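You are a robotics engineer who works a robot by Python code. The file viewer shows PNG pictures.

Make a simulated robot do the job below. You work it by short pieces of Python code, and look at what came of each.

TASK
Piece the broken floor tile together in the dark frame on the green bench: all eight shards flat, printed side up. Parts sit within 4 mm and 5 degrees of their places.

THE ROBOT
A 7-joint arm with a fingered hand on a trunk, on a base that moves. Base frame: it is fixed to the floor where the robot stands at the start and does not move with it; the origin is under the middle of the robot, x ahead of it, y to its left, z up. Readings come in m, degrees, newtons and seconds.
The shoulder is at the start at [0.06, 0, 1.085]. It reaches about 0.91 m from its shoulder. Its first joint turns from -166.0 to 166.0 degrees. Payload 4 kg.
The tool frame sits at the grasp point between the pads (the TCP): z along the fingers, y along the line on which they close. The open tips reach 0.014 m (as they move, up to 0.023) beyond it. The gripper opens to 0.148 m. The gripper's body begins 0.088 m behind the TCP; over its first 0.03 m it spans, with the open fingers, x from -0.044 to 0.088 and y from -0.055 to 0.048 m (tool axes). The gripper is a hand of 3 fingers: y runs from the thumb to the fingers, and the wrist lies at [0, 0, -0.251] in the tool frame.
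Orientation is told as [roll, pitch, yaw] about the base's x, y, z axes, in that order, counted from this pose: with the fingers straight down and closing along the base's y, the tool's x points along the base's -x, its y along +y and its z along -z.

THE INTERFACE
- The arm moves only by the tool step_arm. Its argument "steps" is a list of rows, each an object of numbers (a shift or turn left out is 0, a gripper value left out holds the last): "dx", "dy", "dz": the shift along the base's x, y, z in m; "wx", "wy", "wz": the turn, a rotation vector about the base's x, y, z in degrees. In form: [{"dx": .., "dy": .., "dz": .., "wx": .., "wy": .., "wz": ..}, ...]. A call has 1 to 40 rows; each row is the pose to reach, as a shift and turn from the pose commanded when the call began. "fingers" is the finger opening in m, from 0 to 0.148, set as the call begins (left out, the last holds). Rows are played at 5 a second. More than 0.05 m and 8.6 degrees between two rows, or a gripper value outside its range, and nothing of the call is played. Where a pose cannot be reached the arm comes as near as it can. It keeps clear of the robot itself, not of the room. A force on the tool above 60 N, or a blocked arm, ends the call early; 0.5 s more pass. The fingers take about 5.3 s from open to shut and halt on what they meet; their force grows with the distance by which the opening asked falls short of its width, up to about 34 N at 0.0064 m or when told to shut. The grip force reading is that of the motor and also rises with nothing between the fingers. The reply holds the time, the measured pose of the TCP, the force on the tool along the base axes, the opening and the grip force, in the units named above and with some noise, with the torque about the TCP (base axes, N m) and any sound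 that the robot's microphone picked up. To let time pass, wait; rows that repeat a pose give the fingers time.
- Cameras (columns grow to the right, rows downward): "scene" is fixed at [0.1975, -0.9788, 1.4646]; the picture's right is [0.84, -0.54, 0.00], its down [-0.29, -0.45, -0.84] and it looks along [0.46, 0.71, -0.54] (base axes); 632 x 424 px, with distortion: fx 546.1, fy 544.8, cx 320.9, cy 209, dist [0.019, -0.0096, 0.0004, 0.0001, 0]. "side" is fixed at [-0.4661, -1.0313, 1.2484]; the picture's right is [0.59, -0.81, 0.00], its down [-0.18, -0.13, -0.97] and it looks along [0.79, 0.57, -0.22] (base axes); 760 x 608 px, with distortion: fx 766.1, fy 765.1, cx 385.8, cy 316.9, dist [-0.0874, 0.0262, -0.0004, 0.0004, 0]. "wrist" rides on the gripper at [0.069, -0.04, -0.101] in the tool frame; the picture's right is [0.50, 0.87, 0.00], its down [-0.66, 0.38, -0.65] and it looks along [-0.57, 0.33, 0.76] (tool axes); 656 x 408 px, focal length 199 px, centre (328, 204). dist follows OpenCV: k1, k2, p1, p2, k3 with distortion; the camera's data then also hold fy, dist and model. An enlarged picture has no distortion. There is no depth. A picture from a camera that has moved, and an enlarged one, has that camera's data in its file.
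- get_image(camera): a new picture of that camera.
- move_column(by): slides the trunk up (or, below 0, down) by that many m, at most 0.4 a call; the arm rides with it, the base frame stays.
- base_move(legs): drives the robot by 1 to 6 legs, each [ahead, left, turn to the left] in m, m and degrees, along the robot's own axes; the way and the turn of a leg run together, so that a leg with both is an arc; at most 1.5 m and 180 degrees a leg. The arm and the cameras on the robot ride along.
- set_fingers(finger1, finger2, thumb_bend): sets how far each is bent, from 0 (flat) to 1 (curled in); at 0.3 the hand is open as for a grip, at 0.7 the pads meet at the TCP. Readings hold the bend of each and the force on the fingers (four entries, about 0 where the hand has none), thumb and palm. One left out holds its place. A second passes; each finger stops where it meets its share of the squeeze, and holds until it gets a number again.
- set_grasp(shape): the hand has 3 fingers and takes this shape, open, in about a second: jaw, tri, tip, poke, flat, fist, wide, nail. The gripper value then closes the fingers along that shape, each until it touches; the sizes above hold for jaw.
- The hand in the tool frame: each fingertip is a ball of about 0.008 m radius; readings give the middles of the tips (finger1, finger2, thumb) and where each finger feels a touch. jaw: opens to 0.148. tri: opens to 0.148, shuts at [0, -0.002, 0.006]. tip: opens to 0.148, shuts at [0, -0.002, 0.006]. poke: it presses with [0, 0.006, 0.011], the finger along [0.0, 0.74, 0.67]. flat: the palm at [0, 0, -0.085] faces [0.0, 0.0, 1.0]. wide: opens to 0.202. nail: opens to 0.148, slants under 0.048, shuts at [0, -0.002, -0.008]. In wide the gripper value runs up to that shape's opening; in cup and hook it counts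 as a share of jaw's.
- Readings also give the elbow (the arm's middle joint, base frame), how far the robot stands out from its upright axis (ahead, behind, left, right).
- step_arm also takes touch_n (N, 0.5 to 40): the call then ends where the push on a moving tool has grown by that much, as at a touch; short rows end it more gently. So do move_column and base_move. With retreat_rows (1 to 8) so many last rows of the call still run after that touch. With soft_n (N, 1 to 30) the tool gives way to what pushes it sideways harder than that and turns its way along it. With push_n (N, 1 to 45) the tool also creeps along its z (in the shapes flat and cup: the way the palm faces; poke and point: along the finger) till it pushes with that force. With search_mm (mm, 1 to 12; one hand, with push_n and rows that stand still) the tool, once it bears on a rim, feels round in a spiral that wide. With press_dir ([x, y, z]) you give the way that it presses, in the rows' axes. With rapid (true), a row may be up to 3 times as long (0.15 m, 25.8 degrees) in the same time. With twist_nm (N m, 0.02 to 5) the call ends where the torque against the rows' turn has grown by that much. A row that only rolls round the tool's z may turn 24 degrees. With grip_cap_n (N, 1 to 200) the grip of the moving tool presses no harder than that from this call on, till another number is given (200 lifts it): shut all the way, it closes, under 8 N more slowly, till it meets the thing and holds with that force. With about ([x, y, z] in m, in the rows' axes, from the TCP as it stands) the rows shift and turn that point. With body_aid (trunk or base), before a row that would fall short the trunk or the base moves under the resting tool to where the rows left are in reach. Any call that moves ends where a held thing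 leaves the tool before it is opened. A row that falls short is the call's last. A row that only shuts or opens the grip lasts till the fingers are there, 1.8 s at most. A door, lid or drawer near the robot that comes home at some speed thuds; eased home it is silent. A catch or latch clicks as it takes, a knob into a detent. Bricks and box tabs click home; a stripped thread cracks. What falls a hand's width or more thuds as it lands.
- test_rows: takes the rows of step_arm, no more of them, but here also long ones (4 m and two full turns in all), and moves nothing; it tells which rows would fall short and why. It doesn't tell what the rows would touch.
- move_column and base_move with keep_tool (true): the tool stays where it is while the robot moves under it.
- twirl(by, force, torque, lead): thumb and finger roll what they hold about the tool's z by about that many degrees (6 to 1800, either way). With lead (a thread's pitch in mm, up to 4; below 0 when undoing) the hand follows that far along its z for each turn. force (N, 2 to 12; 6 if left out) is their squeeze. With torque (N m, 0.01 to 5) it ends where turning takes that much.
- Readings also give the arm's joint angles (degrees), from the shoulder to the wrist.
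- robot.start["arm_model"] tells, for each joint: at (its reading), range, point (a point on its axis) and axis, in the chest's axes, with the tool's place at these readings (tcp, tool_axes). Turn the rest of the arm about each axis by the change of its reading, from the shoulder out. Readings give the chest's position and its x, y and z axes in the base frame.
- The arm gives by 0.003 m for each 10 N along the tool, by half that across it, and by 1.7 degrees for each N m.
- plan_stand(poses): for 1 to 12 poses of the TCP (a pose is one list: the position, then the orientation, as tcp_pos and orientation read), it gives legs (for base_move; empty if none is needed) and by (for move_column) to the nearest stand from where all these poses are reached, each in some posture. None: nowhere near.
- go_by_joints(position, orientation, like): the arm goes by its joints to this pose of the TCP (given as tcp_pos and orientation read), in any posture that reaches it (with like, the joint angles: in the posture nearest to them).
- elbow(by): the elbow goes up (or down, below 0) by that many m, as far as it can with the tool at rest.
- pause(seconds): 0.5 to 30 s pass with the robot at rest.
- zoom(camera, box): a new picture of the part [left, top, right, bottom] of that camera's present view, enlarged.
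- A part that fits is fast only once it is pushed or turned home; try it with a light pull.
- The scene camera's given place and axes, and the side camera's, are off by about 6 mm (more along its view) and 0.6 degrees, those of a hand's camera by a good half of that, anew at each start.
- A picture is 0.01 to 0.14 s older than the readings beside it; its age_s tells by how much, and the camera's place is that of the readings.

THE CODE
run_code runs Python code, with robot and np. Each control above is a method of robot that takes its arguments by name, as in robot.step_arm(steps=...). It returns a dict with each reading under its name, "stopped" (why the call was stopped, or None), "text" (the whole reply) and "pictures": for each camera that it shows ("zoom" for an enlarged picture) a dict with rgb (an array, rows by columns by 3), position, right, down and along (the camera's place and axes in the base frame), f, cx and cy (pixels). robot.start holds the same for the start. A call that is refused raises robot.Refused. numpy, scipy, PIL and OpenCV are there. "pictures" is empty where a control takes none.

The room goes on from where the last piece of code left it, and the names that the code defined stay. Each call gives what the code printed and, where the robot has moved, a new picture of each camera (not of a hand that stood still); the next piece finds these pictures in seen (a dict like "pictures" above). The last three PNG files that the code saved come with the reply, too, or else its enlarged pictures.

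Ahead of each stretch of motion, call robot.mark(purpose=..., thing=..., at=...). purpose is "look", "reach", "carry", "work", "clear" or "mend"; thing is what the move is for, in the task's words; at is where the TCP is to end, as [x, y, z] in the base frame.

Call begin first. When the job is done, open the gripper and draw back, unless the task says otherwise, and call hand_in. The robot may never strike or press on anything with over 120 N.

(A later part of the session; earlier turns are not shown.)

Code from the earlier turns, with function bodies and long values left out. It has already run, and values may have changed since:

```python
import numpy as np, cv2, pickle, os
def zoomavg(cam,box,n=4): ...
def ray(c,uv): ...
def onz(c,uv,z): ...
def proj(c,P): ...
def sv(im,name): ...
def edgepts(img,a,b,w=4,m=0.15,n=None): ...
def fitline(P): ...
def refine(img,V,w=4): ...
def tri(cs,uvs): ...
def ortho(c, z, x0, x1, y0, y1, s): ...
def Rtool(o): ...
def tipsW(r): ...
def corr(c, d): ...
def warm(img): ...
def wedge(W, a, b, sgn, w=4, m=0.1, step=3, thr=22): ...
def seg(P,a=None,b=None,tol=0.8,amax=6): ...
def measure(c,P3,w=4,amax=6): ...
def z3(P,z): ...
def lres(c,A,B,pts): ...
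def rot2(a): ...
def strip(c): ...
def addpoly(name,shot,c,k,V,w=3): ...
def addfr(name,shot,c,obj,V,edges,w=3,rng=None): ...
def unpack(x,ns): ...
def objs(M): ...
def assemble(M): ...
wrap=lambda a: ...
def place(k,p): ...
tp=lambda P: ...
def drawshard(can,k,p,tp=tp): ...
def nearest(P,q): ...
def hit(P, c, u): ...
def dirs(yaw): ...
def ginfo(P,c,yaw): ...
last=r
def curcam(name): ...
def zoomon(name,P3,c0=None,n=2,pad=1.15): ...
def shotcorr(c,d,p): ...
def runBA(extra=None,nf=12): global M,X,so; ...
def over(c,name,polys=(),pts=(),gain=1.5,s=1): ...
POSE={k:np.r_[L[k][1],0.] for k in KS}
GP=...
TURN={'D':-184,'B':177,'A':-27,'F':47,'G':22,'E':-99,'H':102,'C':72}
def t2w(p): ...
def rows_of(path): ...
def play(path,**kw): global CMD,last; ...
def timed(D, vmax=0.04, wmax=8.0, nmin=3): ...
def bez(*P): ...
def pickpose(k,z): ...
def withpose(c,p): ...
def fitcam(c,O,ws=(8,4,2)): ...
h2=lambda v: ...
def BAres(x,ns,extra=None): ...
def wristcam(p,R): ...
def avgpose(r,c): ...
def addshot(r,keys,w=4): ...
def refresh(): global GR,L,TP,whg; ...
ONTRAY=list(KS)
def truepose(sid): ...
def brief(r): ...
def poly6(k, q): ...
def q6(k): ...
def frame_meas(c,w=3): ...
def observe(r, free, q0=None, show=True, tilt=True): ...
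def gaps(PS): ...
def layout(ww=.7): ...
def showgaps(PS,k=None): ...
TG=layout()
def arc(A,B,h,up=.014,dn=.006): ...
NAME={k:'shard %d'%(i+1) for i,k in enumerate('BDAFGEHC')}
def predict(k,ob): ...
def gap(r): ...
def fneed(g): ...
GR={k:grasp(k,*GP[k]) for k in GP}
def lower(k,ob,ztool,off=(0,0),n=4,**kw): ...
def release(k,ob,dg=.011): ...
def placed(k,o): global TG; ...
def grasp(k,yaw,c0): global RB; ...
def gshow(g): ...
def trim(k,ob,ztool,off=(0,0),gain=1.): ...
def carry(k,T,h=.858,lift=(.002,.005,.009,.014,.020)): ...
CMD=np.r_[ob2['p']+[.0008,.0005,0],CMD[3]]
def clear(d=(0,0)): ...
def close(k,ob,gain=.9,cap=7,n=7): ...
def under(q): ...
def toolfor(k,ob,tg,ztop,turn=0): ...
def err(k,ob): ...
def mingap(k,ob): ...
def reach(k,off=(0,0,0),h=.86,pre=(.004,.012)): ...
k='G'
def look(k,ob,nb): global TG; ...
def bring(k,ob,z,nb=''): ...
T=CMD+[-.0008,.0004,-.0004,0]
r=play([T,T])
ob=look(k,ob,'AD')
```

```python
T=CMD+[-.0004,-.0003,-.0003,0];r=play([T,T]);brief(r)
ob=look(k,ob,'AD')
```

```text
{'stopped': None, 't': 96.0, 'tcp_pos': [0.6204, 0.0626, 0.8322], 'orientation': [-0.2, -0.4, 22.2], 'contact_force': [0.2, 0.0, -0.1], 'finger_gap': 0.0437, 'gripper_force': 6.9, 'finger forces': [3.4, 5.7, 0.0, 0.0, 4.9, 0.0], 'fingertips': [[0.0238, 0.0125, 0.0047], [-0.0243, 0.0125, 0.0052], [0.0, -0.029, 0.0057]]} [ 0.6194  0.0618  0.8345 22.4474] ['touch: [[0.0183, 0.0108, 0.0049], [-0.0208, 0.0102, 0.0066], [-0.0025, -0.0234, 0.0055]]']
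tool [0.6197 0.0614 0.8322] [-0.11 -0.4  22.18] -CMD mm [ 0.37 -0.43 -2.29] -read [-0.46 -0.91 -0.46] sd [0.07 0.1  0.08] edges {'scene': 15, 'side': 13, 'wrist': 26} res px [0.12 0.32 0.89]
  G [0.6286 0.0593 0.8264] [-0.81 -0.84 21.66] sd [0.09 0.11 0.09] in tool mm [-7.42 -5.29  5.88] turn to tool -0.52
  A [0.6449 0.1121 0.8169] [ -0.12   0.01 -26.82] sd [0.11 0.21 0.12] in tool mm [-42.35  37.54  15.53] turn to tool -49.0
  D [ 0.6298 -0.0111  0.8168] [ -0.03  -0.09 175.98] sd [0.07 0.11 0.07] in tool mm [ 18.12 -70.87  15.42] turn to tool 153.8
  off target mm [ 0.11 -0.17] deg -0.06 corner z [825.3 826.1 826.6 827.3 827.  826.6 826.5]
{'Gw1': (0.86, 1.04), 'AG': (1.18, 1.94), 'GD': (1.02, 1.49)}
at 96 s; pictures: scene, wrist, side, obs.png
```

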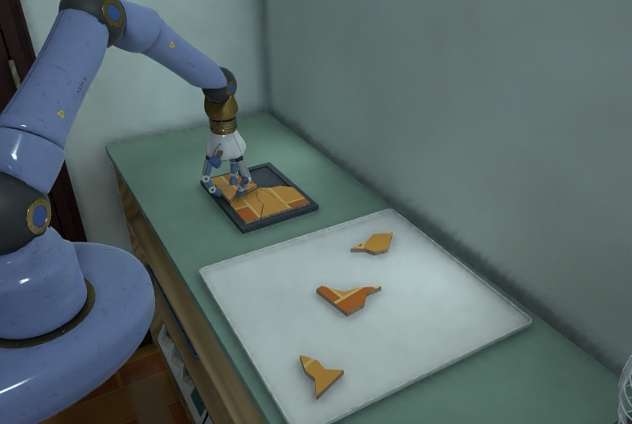

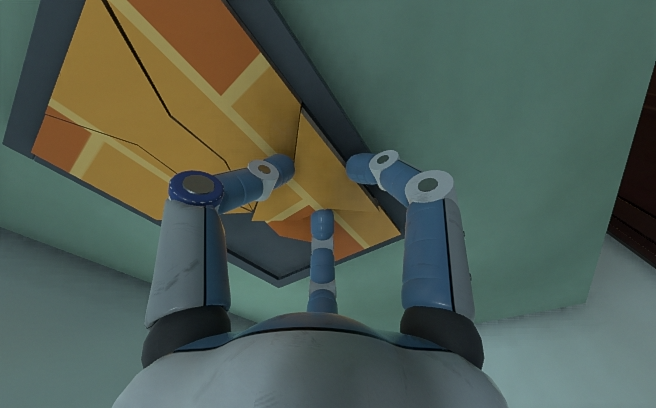

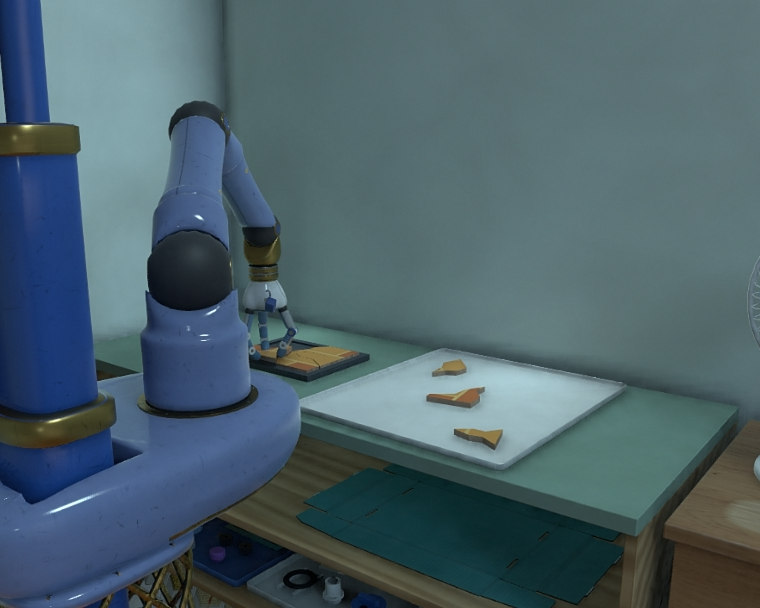

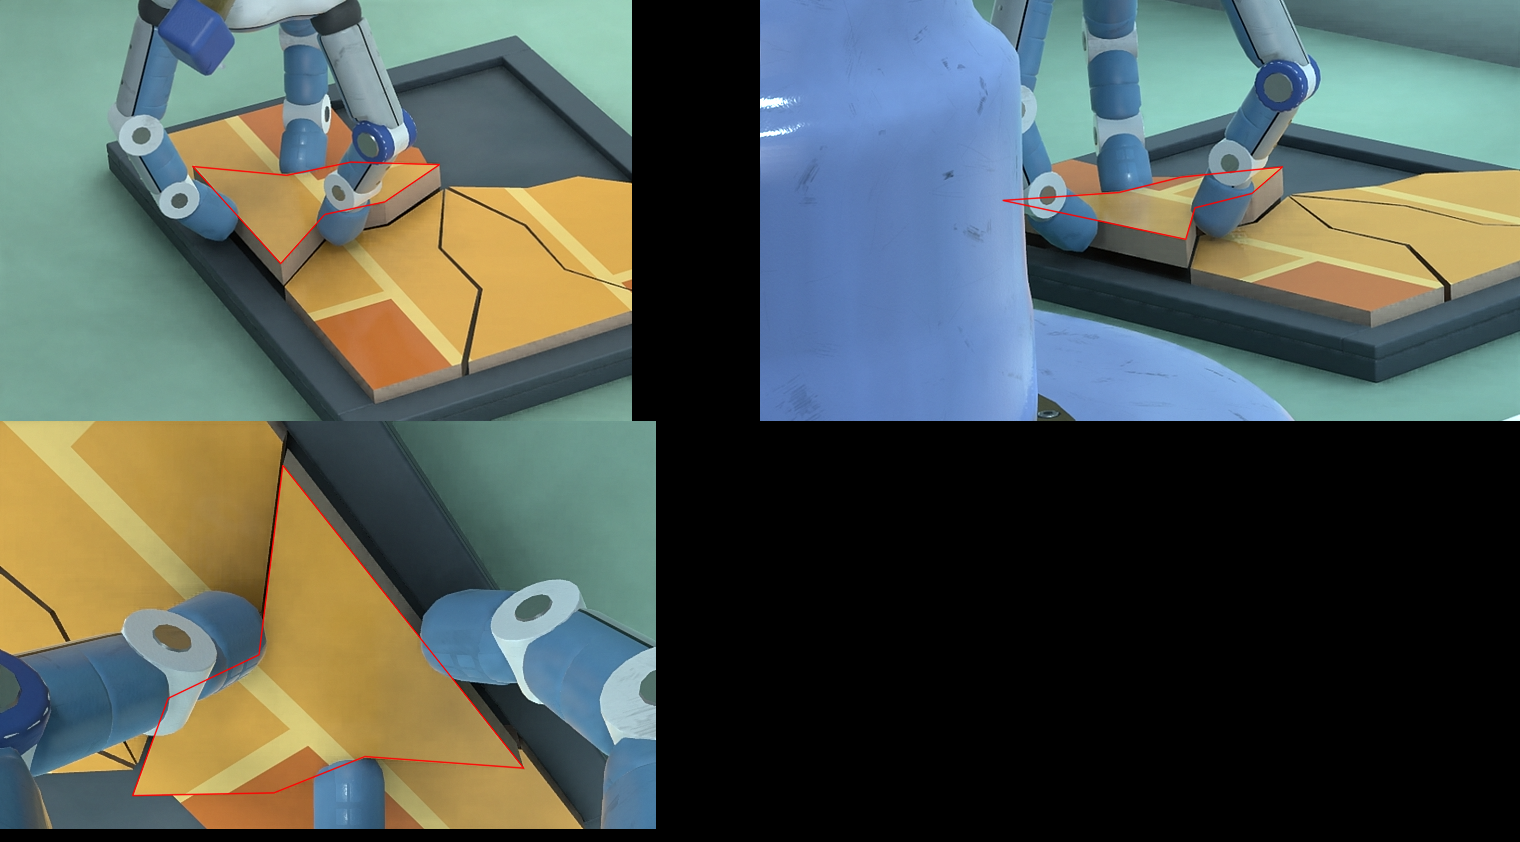

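```python
ob2=release(k,ob,.009)
```

```text
{'stopped': None, 't': 97.4, 'tcp_pos': [0.6204, 0.0625, 0.8323], 'orientation': [-0.2, -0.4, 22.2], 'contact_force': [0.5, -0.5, 0.3], 'finger_gap': 0.0516, 'gripper_force': 0.1, 'finger forces': [0.1, 0.4, 0.0, 0.1, 0.0, 0.0], 'fingertips': [[0.0269, 0.0154, 0.0061], [-0.0289, 0.016, 0.0056], [0.0001, -0.0331, 0.005]]} [ 0.6194  0.0618  0.8345 22.4474] ['touch: [-, [-0.0263, 0.0198, 0.0149], -]']
tool [0.6196 0.0613 0.8322] [-0.18 -0.37 22.18] -CMD mm [ 0.29 -0.46 -2.32] -read [-0.54 -0.87 -0.53] sd [0.04 0.06 0.05] edges {'scene': 3, 'side': 2, 'wrist': 31} res px [0.16 0.36 0.84]
  G [0.6294 0.0591 0.8168] [-0.18 -0.05 21.88] sd [0.07 0.08 0.08] in tool mm [-8.04 -5.7  15.48] turn to tool -0.3
  off target mm [ 0.69 -0.24] deg 0.16 corner z [816.6 816.7 816.8 816.8 816.9 816.8 816.9]
{'Gw1': (1.45, 1.61), 'AG': (0.9, 1.82), 'GD': (0.4, 1.62)}
  moved mm [ 0.72 -0.18 -9.62] 0.21
at 97 s; pictures: scene, wrist, side, obs.png
```

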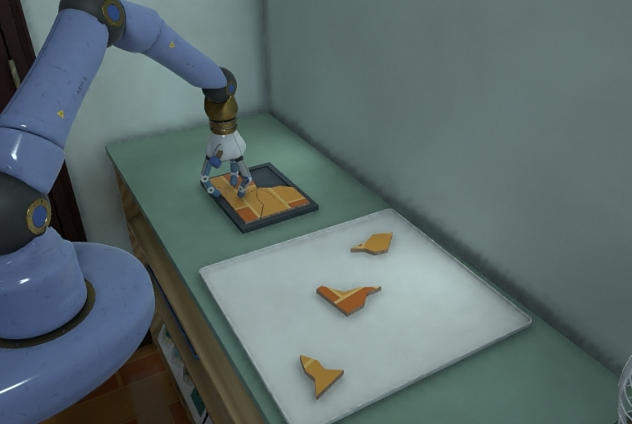

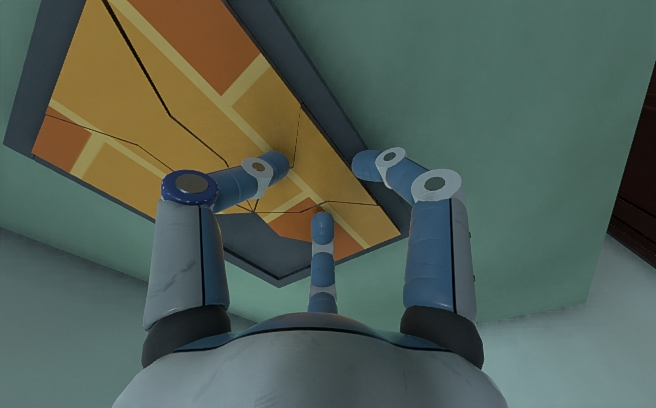

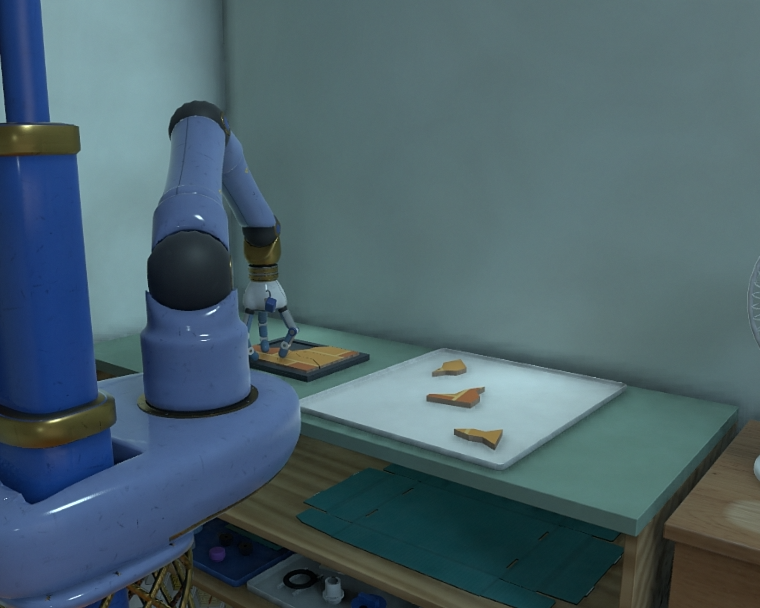

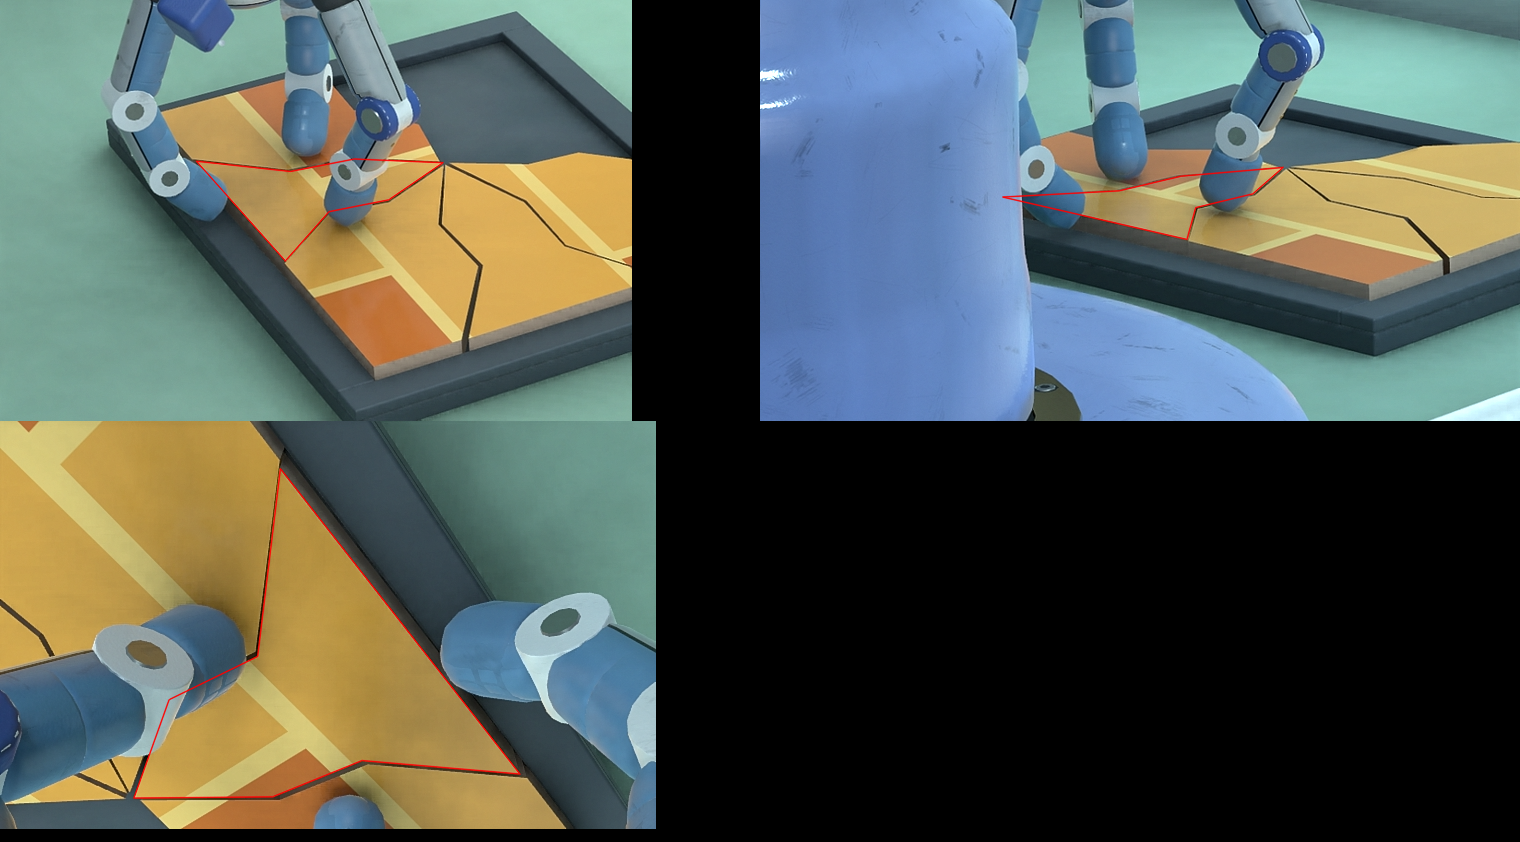

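```python
placed('G',ob2);CMD[2]-=.0015
NAME.update(E='shard 6',C='shard 7',F='shard 8')
RBS=[.0062,.0058,.0068]
k='E';GP[k]=(26,(-2.3,-9));GR[k]=grasp(k,*GP[k]);gshow(GR[k])
reach(k,(0,.0008,.0002))
ob=observe(last,[k]);print(pickpose(k,0),last['joint angles'])
```

```text
26 [-2.1 -9.5] 32.0 35.6 [6. 1. 5.] [ 12.  27. -21.] [29. 13.  4.] [0.35 0.53 0.12] 12
22 every row is in reach
{'stopped': None, 't': 102.3, 'tcp_pos': [0.6445, -0.3891, 0.8187], 'orientation': [0.2, 0.0, 25.9], 'contact_force': [0.4, 0.5, 2.4], 'finger_gap': 0.0625, 'gripper_force': 0.0, 'finger forces': [0.0, 2.0, 0.0, 0.0, 0.0, 0.0], 'fingertips': [[0.0354, 0.0198, 0.005], [-0.0345, 0.0194, 0.0066], [-0.0002, -0.0392, 0.0058]]} [ 0.6434 -0.3906  0.8192 26.    ] ['touch: [-, [-0.0339, 0.0206, 0.0155], -]']
tool [ 0.6436 -0.3897  0.819 ] [ 0.1  -0.03 25.76] -CMD mm [ 0.21  0.95 -0.18] -read [-0.62  0.38  0.91] sd [0.09 0.06 0.1 ] edges {'scene': 7, 'side': 8, 'wrist': 17} res px [0.08 0.18 0.29]
  E [ 0.6455 -0.3804  0.8128] [ 0.03 -0.03 -0.04] sd [0.08 0.06 0.05] in tool mm [-5.74  7.51  6.21] turn to tool -25.79
[ 0.6434 -0.3898  0.     26.    ] [4.0, 45.3, -17.1, 97.9, 19.1, 39.8, -147.1]
at 102 s; pictures: scene, wrist, side, obs.png
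```

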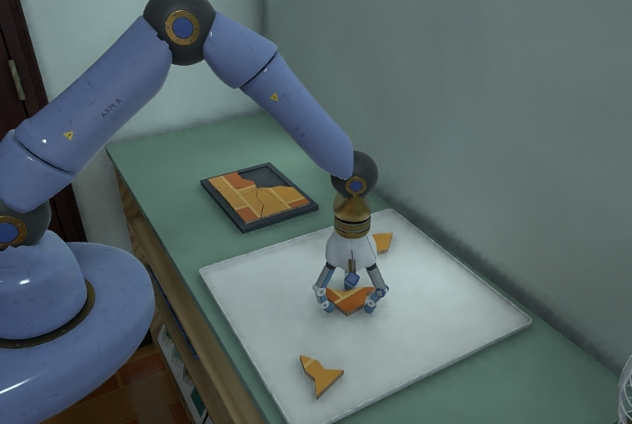

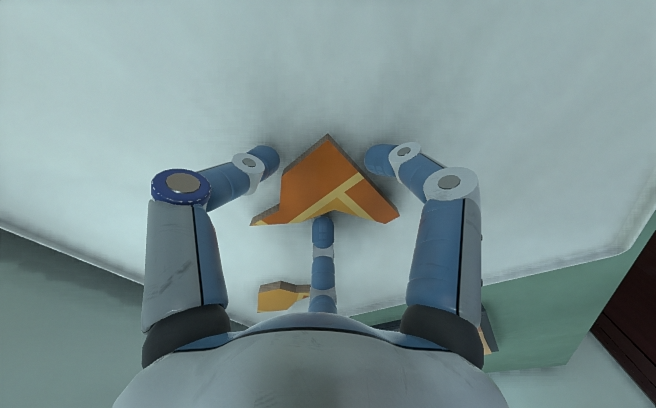

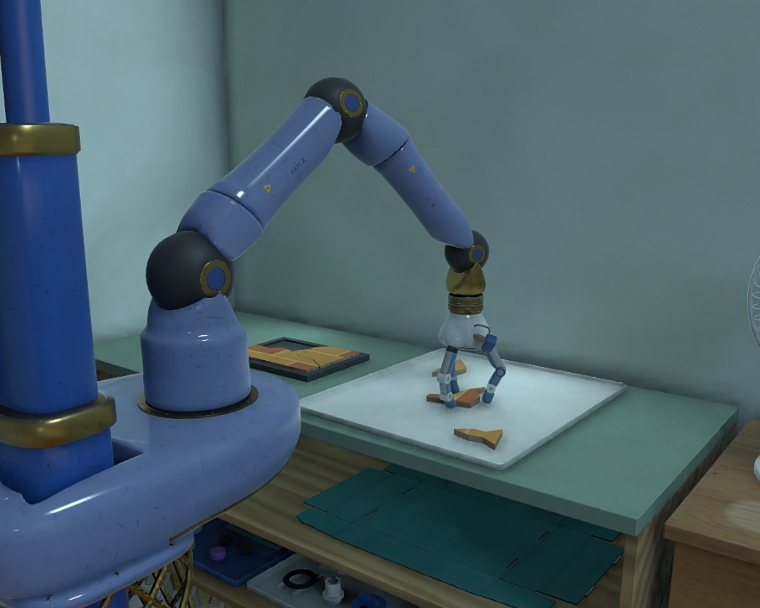

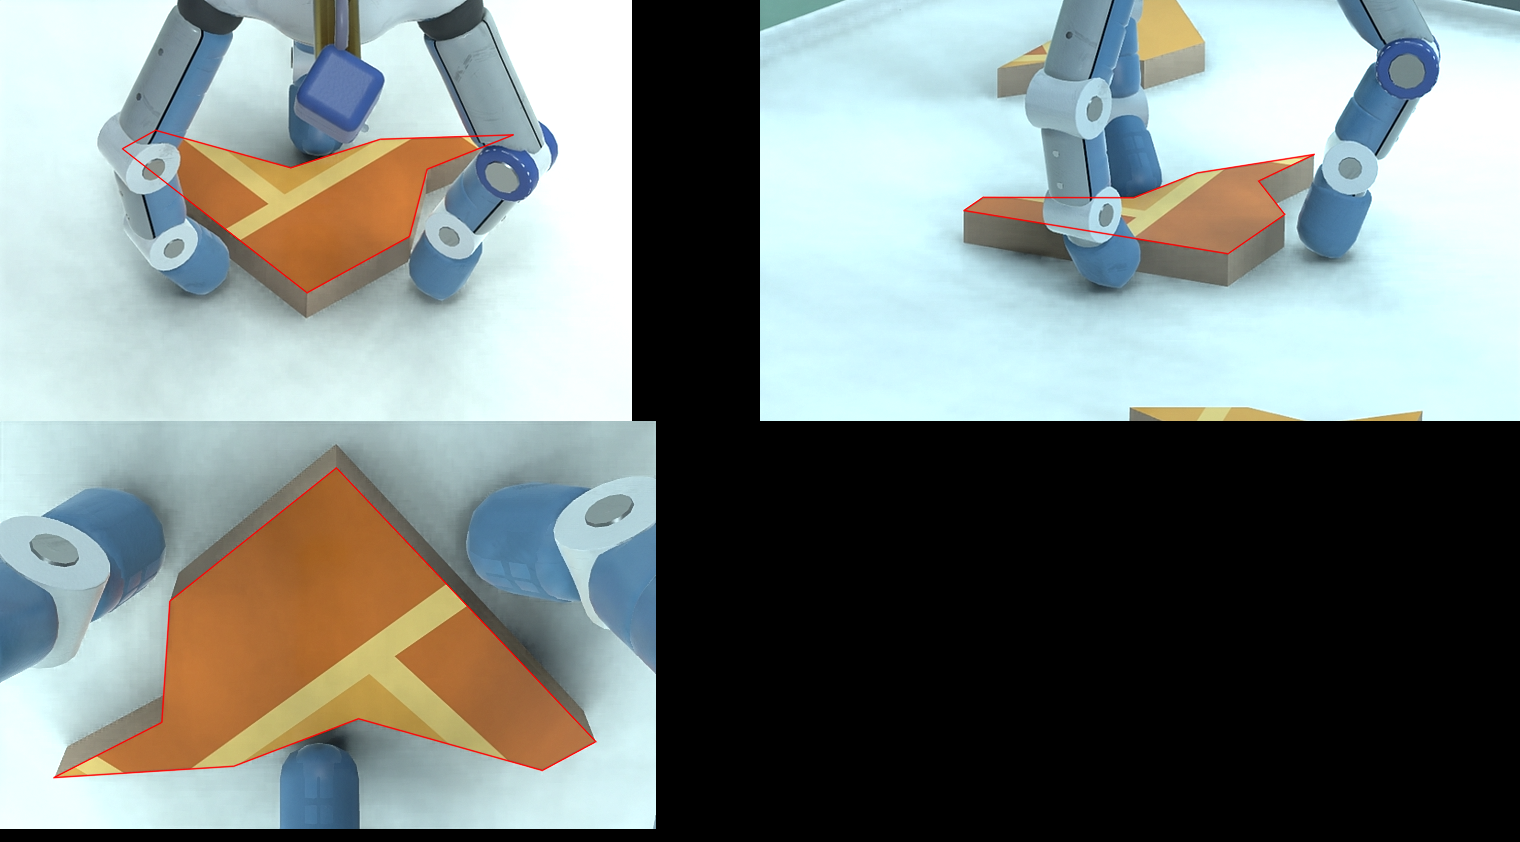

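```python
ob['p'][2]-=.0003
ob=close(k,ob)
```

```text
[-0.0002 -0.0001 -0.0006  0.2437]
{'stopped': None, 't': 103.8, 'tcp_pos': [0.643, -0.3896, 0.8178], 'orientation': [0.1, 0.0, 26.3], 'contact_force': [1.2, 1.7, 4.5], 'finger_gap': 0.0496, 'gripper_force': 7.0, 'finger forces': [5.8, 7.6, 0.1, 0.0, 5.3, 0.0], 'fingertips': [[0.0271, 0.0157, 0.0059], [-0.0269, 0.016, 0.0046], [-0.0001, -0.0319, 0.0052]]} [ 0.6432 -0.3908  0.8186 26.2437] ['touch: [[0.0222, 0.0138, 0.0061], [-0.0253, 0.0133, 0.0093], [-0.0018, -0.0267, 0.0066]]']
[0.5, 0.88, 2.73]
tool [ 0.6434 -0.3897  0.8183] [ 0.13 -0.21 26.27] -CMD mm [ 0.2   1.07 -0.3 ] -read [ 0.05 -0.17  0.6 ] sd [0.1  0.06 0.1 ] edges {'scene': 7, 'side': 8, 'wrist': 18} res px [0.09 0.18 0.51]
  E [ 0.6461 -0.3801  0.8128] [ 0.03 -0.01 -0.45] sd [0.09 0.06 0.06] in tool mm [-6.63  7.4   5.52] turn to tool -26.73
at 104 s; pictures: scene, wrist, side, obs.png
```

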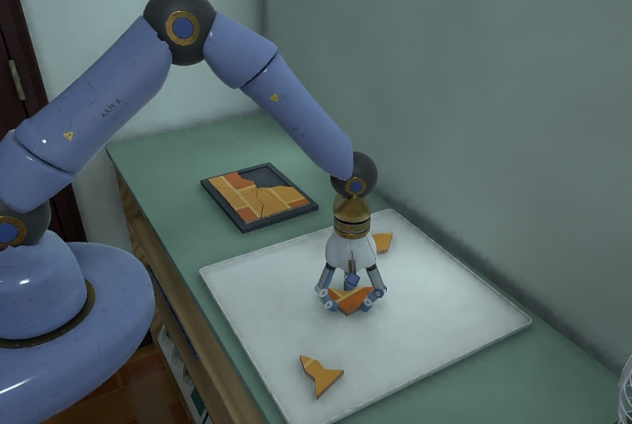

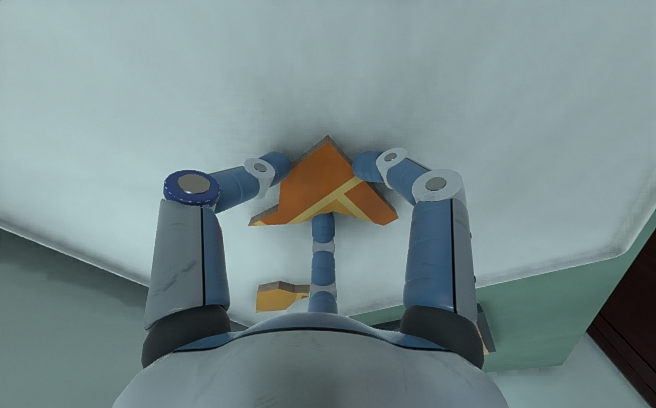

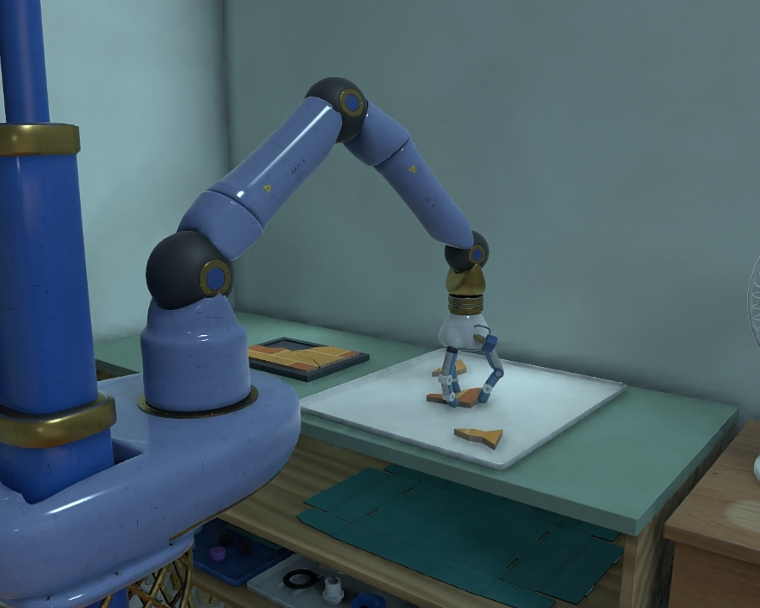

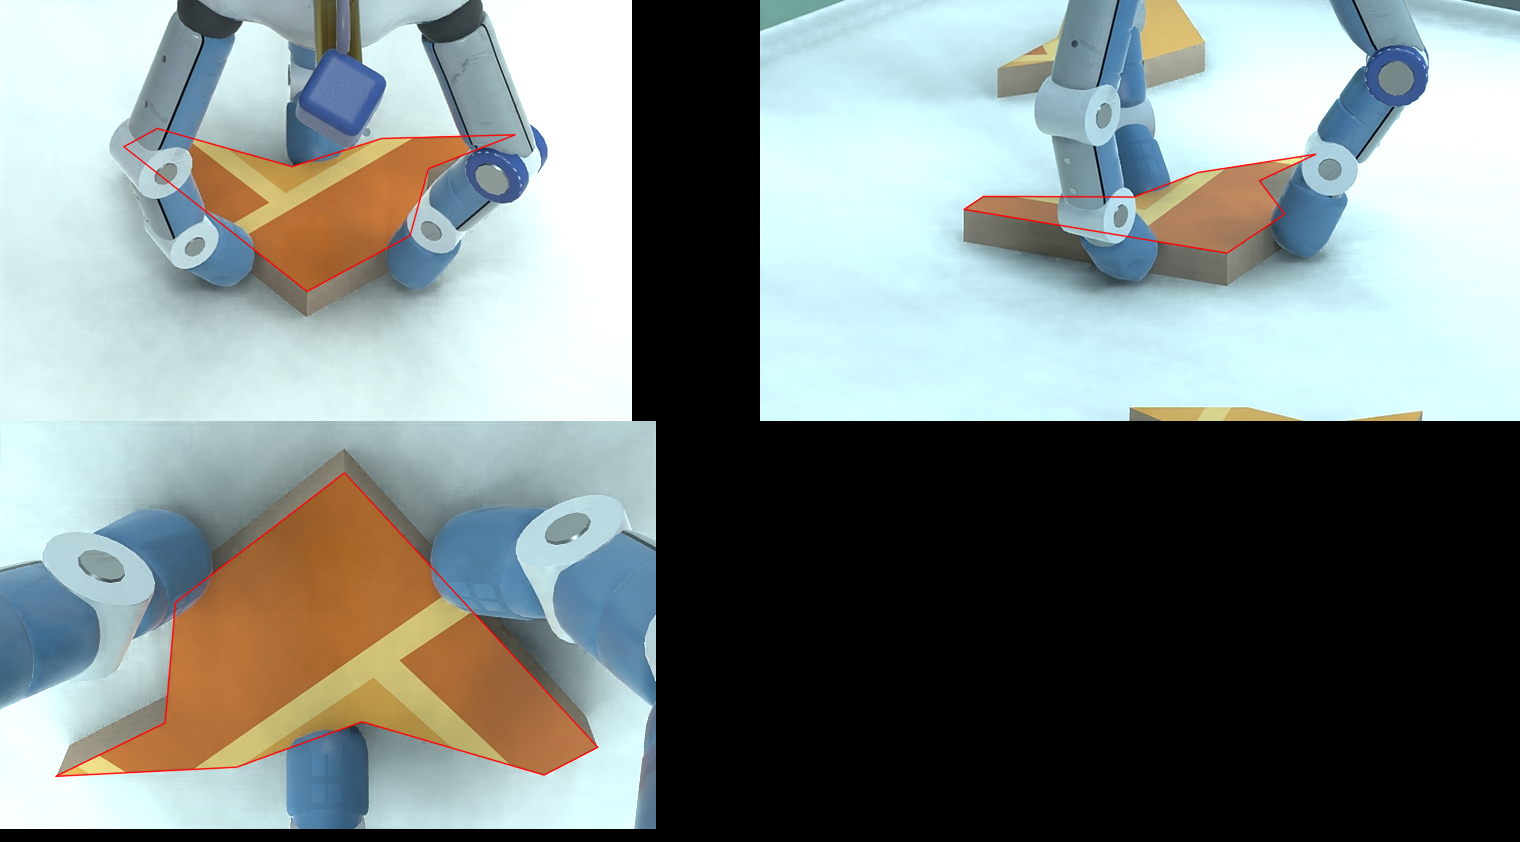

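```python
ob=bring(k,ob,.8335,'A');print(last['joint angles'])
```

```text
[  0.699    0.1248   0.8393 -72.6142]
26 every row is in reach
{'stopped': None, 't': 109.1, 'tcp_pos': [0.699, 0.1267, 0.8391], 'orientation': [0.0, -0.1, -72.6], 'contact_force': [0.1, -0.2, -1.0], 'finger_gap': 0.0495, 'gripper_force': 7.3, 'finger forces': [4.5, 5.2, 0.0, 0.1, 6.1, 0.1], 'fingertips': [[0.0269, 0.015, 0.0056], [-0.0271, 0.0156, 0.005], [-0.0001, -0.0319, 0.0052]]} [  0.699    0.1248   0.8393 -72.6142] ['touch: [[0.0219, 0.013, 0.004], [-0.0239, 0.0102, 0.0054], [-0.0016, -0.0265, 0.0042]]']
tool [0.6972 0.1245 0.8382] [  0.04  -0.1  -72.68] -CMD mm [-1.82 -0.29 -1.1 ] -read [-1.56 -0.9  -0.11] sd [0.05 0.05 0.07] edges {'scene': 10, 'side': 10, 'wrist': 38} res px [0.14 0.44 1.29]
  E [0.7059 0.1202 0.8325] [  0.04   0.04 -99.44] sd [0.06 0.05 0.04] in tool mm [-6.62  6.99  5.71] turn to tool -26.76
  A [0.6448 0.1122 0.8168] [ -0.07   0.07 -26.75] sd [0.06 0.07 0.05] in tool mm [  3.9  -53.76  21.31] turn to tool 45.93
  off target mm [-1.93 -0.2 ] deg -0.13 corner z [832.5 832.5 832.5 832.5 832.5 832.5 832.5 832.5]
{'Ew3': (3.46, 3.52), 'Ew2': (0.83, 1.02), 'EA': (-0.79, -0.13)}
[-47.8, 72.8, -36.1, 41.9, 36.0, 72.8, 5.9]
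at 109 s; pictures: scene, wrist, side, obs.png
```

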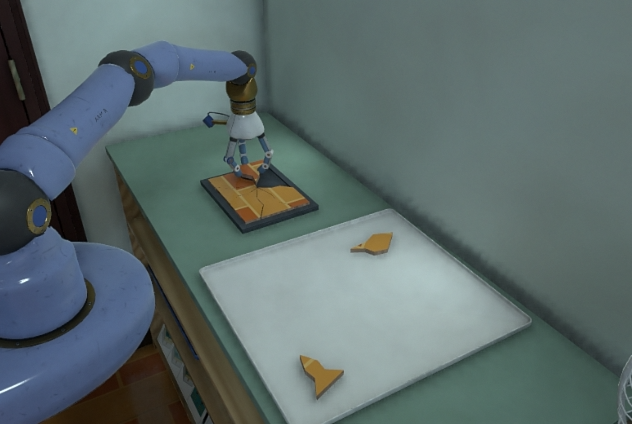

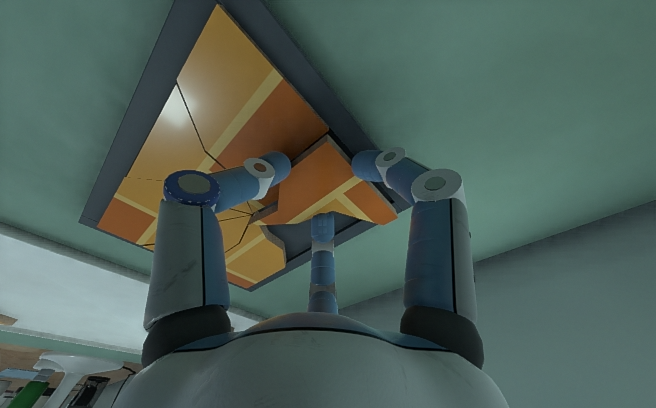

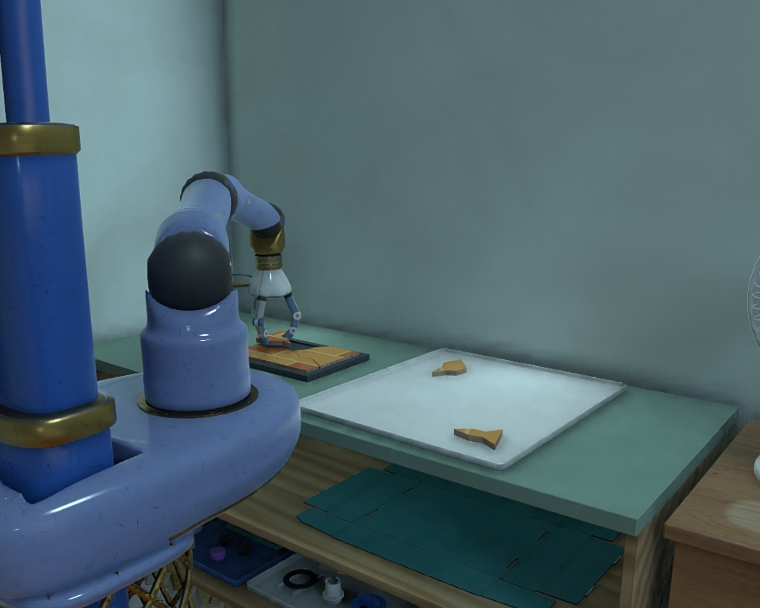

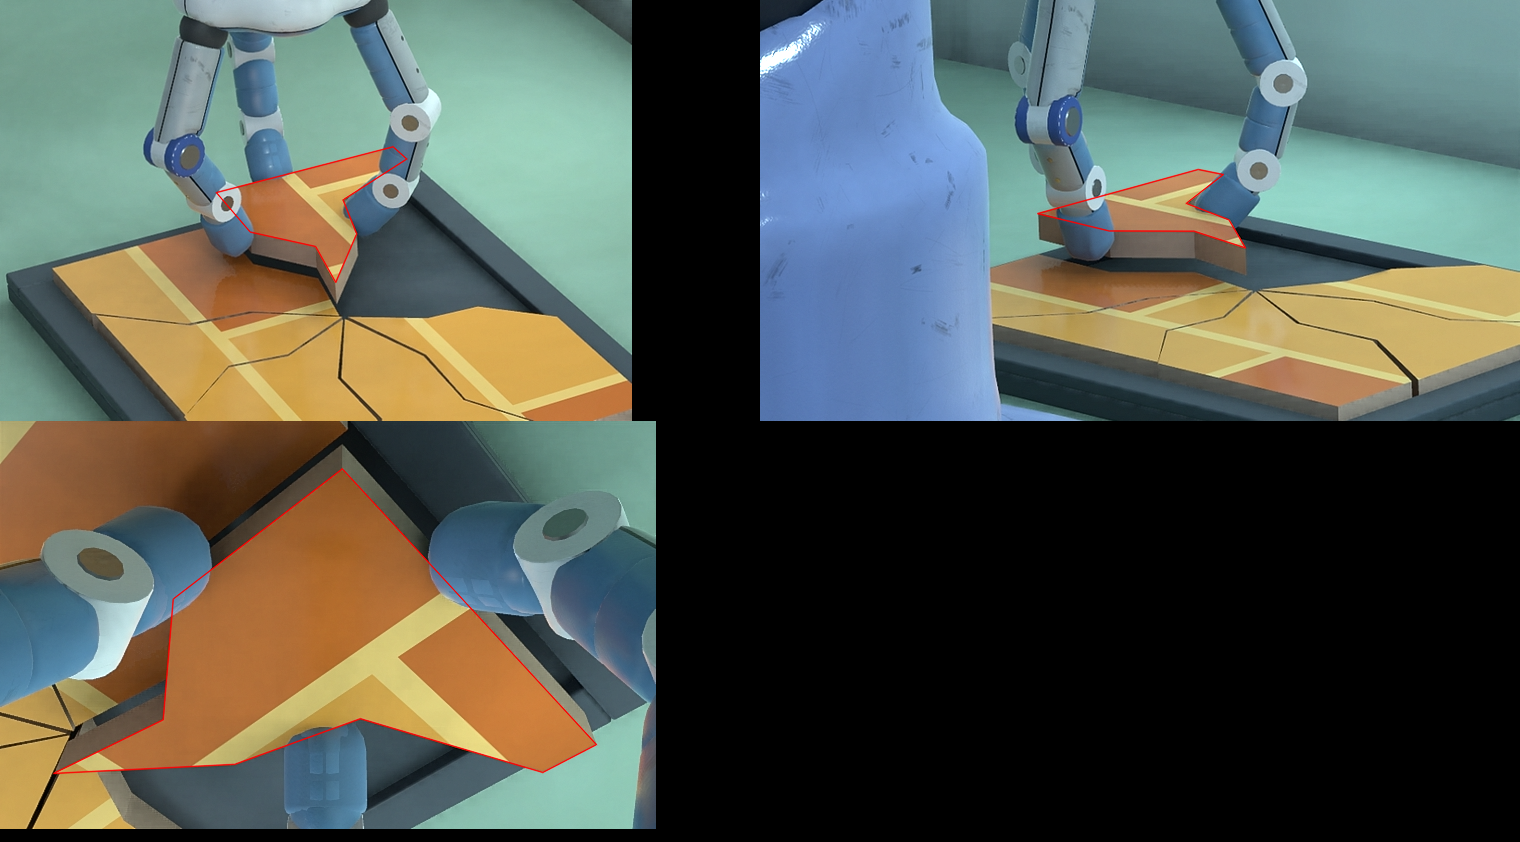

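```python
lower(k,ob,.8328,(-.00035,-.00025),n=4)
ob=look(k,ob,'A')
```

```text
{'stopped': None, 't': 110.2, 'tcp_pos': [0.7001, 0.1259, 0.833], 'orientation': [0.1, -0.1, -72.6], 'contact_force': [0.6, 0.3, -0.7], 'finger_gap': 0.0495, 'gripper_force': 6.9, 'finger forces': [4.4, 5.2, 0.0, 0.1, 6.0, 0.0], 'fingertips': [[0.0269, 0.015, 0.0056], [-0.0271, 0.0156, 0.005], [-0.0001, -0.0319, 0.0052]]} [  0.7006   0.1247   0.8339 -72.483 ] ['touch: [[0.0226, 0.0126, 0.0046], [-0.0242, 0.0099, 0.0054], [-0.0025, -0.0271, 0.0047]]']
tool [0.6998 0.1254 0.8328] [  0.04  -0.09 -72.67] -CMD mm [-0.85  0.68 -1.11] -read [-0.7  -0.29  0.75] sd [0.06 0.05 0.07] edges {'scene': 10, 'side': 10, 'wrist': 35} res px [0.13 0.39 1.34]
  E [0.7084 0.1212 0.827 ] [ -0.09  -0.06 -99.16] sd [0.06 0.05 0.04] in tool mm [-6.57  7.04  5.81] turn to tool -26.49
  A [0.6448 0.1122 0.8168] [ -0.02   0.08 -26.7 ] sd [0.07 0.08 0.06] in tool mm [  3.8  -56.37  15.99] turn to tool 45.97
  off target mm [0.61 0.74] deg 0.15 corner z [827.  827.  827.1 827.1 827.  827.  826.9 827. ]
{'Ew3': (1.03, 1.03), 'Ew2': (-0.25, -0.03), 'EA': (1.9, 2.3)}
at 110 s; pictures: scene, wrist, side, obs.png
```

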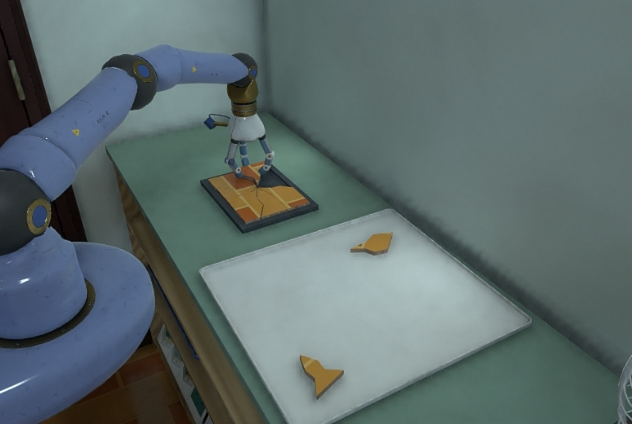

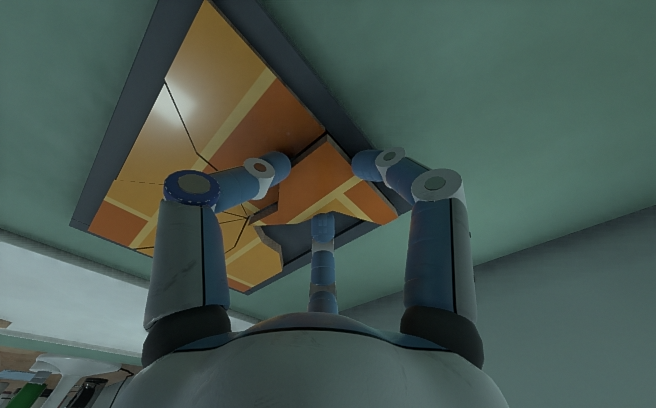

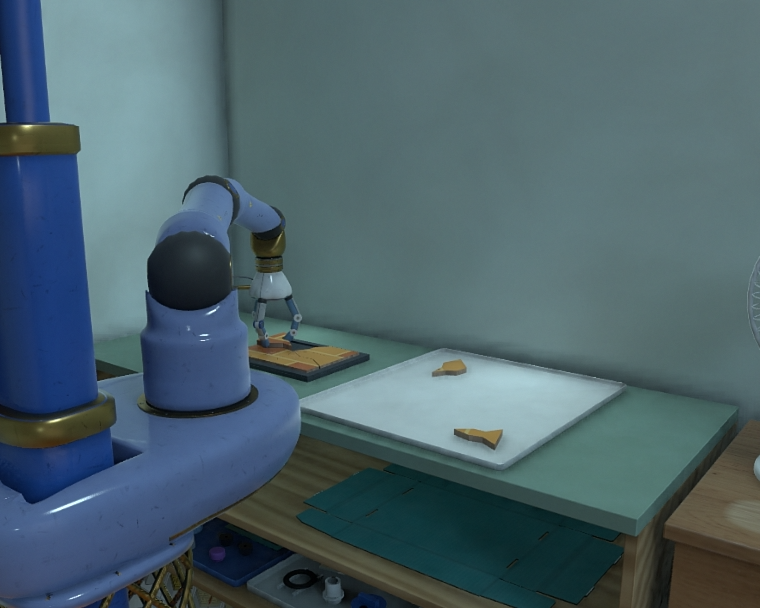

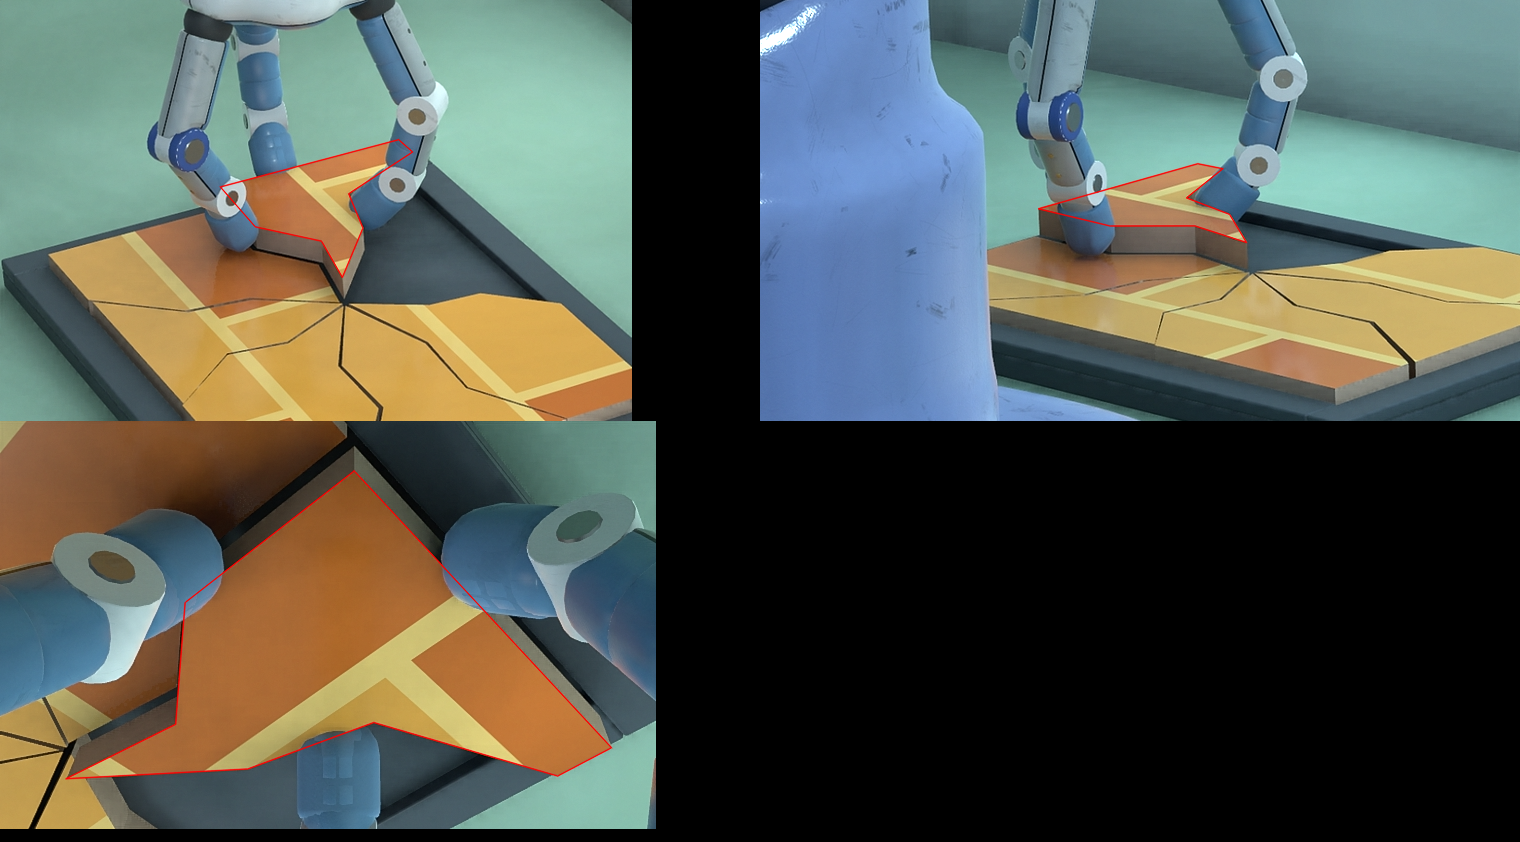

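```python
T=CMD+[-.0004,-.0008,-.0004,0];r=play([T,T]);brief(r)
ob=look(k,ob,'A')
```

```text
{'stopped': None, 't': 110.8, 'tcp_pos': [0.7011, 0.1252, 0.8324], 'orientation': [0.0, 0.0, -72.6], 'contact_force': [0.4, 0.7, -1.4], 'finger_gap': 0.0495, 'gripper_force': 7.0, 'finger forces': [4.5, 5.2, 0.0, 0.0, 6.0, 0.0], 'fingertips': [[0.0269, 0.015, 0.0056], [-0.0271, 0.0156, 0.005], [-0.0001, -0.0319, 0.0052]]} [  0.7002   0.1239   0.8335 -72.483 ] ['touch: [[0.0222, 0.0129, 0.0053], [-0.0246, 0.0101, 0.0049], [-0.0019, -0.0267, 0.0049]]']
tool [0.6994 0.1239 0.8326] [  0.    -0.09 -72.7 ] -CMD mm [-0.85 -0.03 -0.94] -read [-0.93  0.05  0.71] sd [0.06 0.05 0.07] edges {'scene': 10, 'side': 10, 'wrist': 36} res px [0.15 0.39 1.26]
  E [0.708  0.1197 0.8268] [ -0.07  -0.02 -99.15] sd [0.06 0.05 0.04] in tool mm [-6.59  7.03  5.81] turn to tool -26.46
  A [0.6448 0.1122 0.8168] [ -0.     0.08 -26.74] sd [0.07 0.08 0.06] in tool mm [  5.05 -55.56  15.77] turn to tool 45.96
  off target mm [ 0.2  -0.79] deg 0.16 corner z [826.8 826.8 826.8 826.8 826.8 826.8 826.7 826.7]
{'Ew3': (1.41, 1.42), 'Ew2': (1.29, 1.52), 'EA': (0.7, 2.21)}
at 111 s; pictures: scene, wrist, side, obs.png
```

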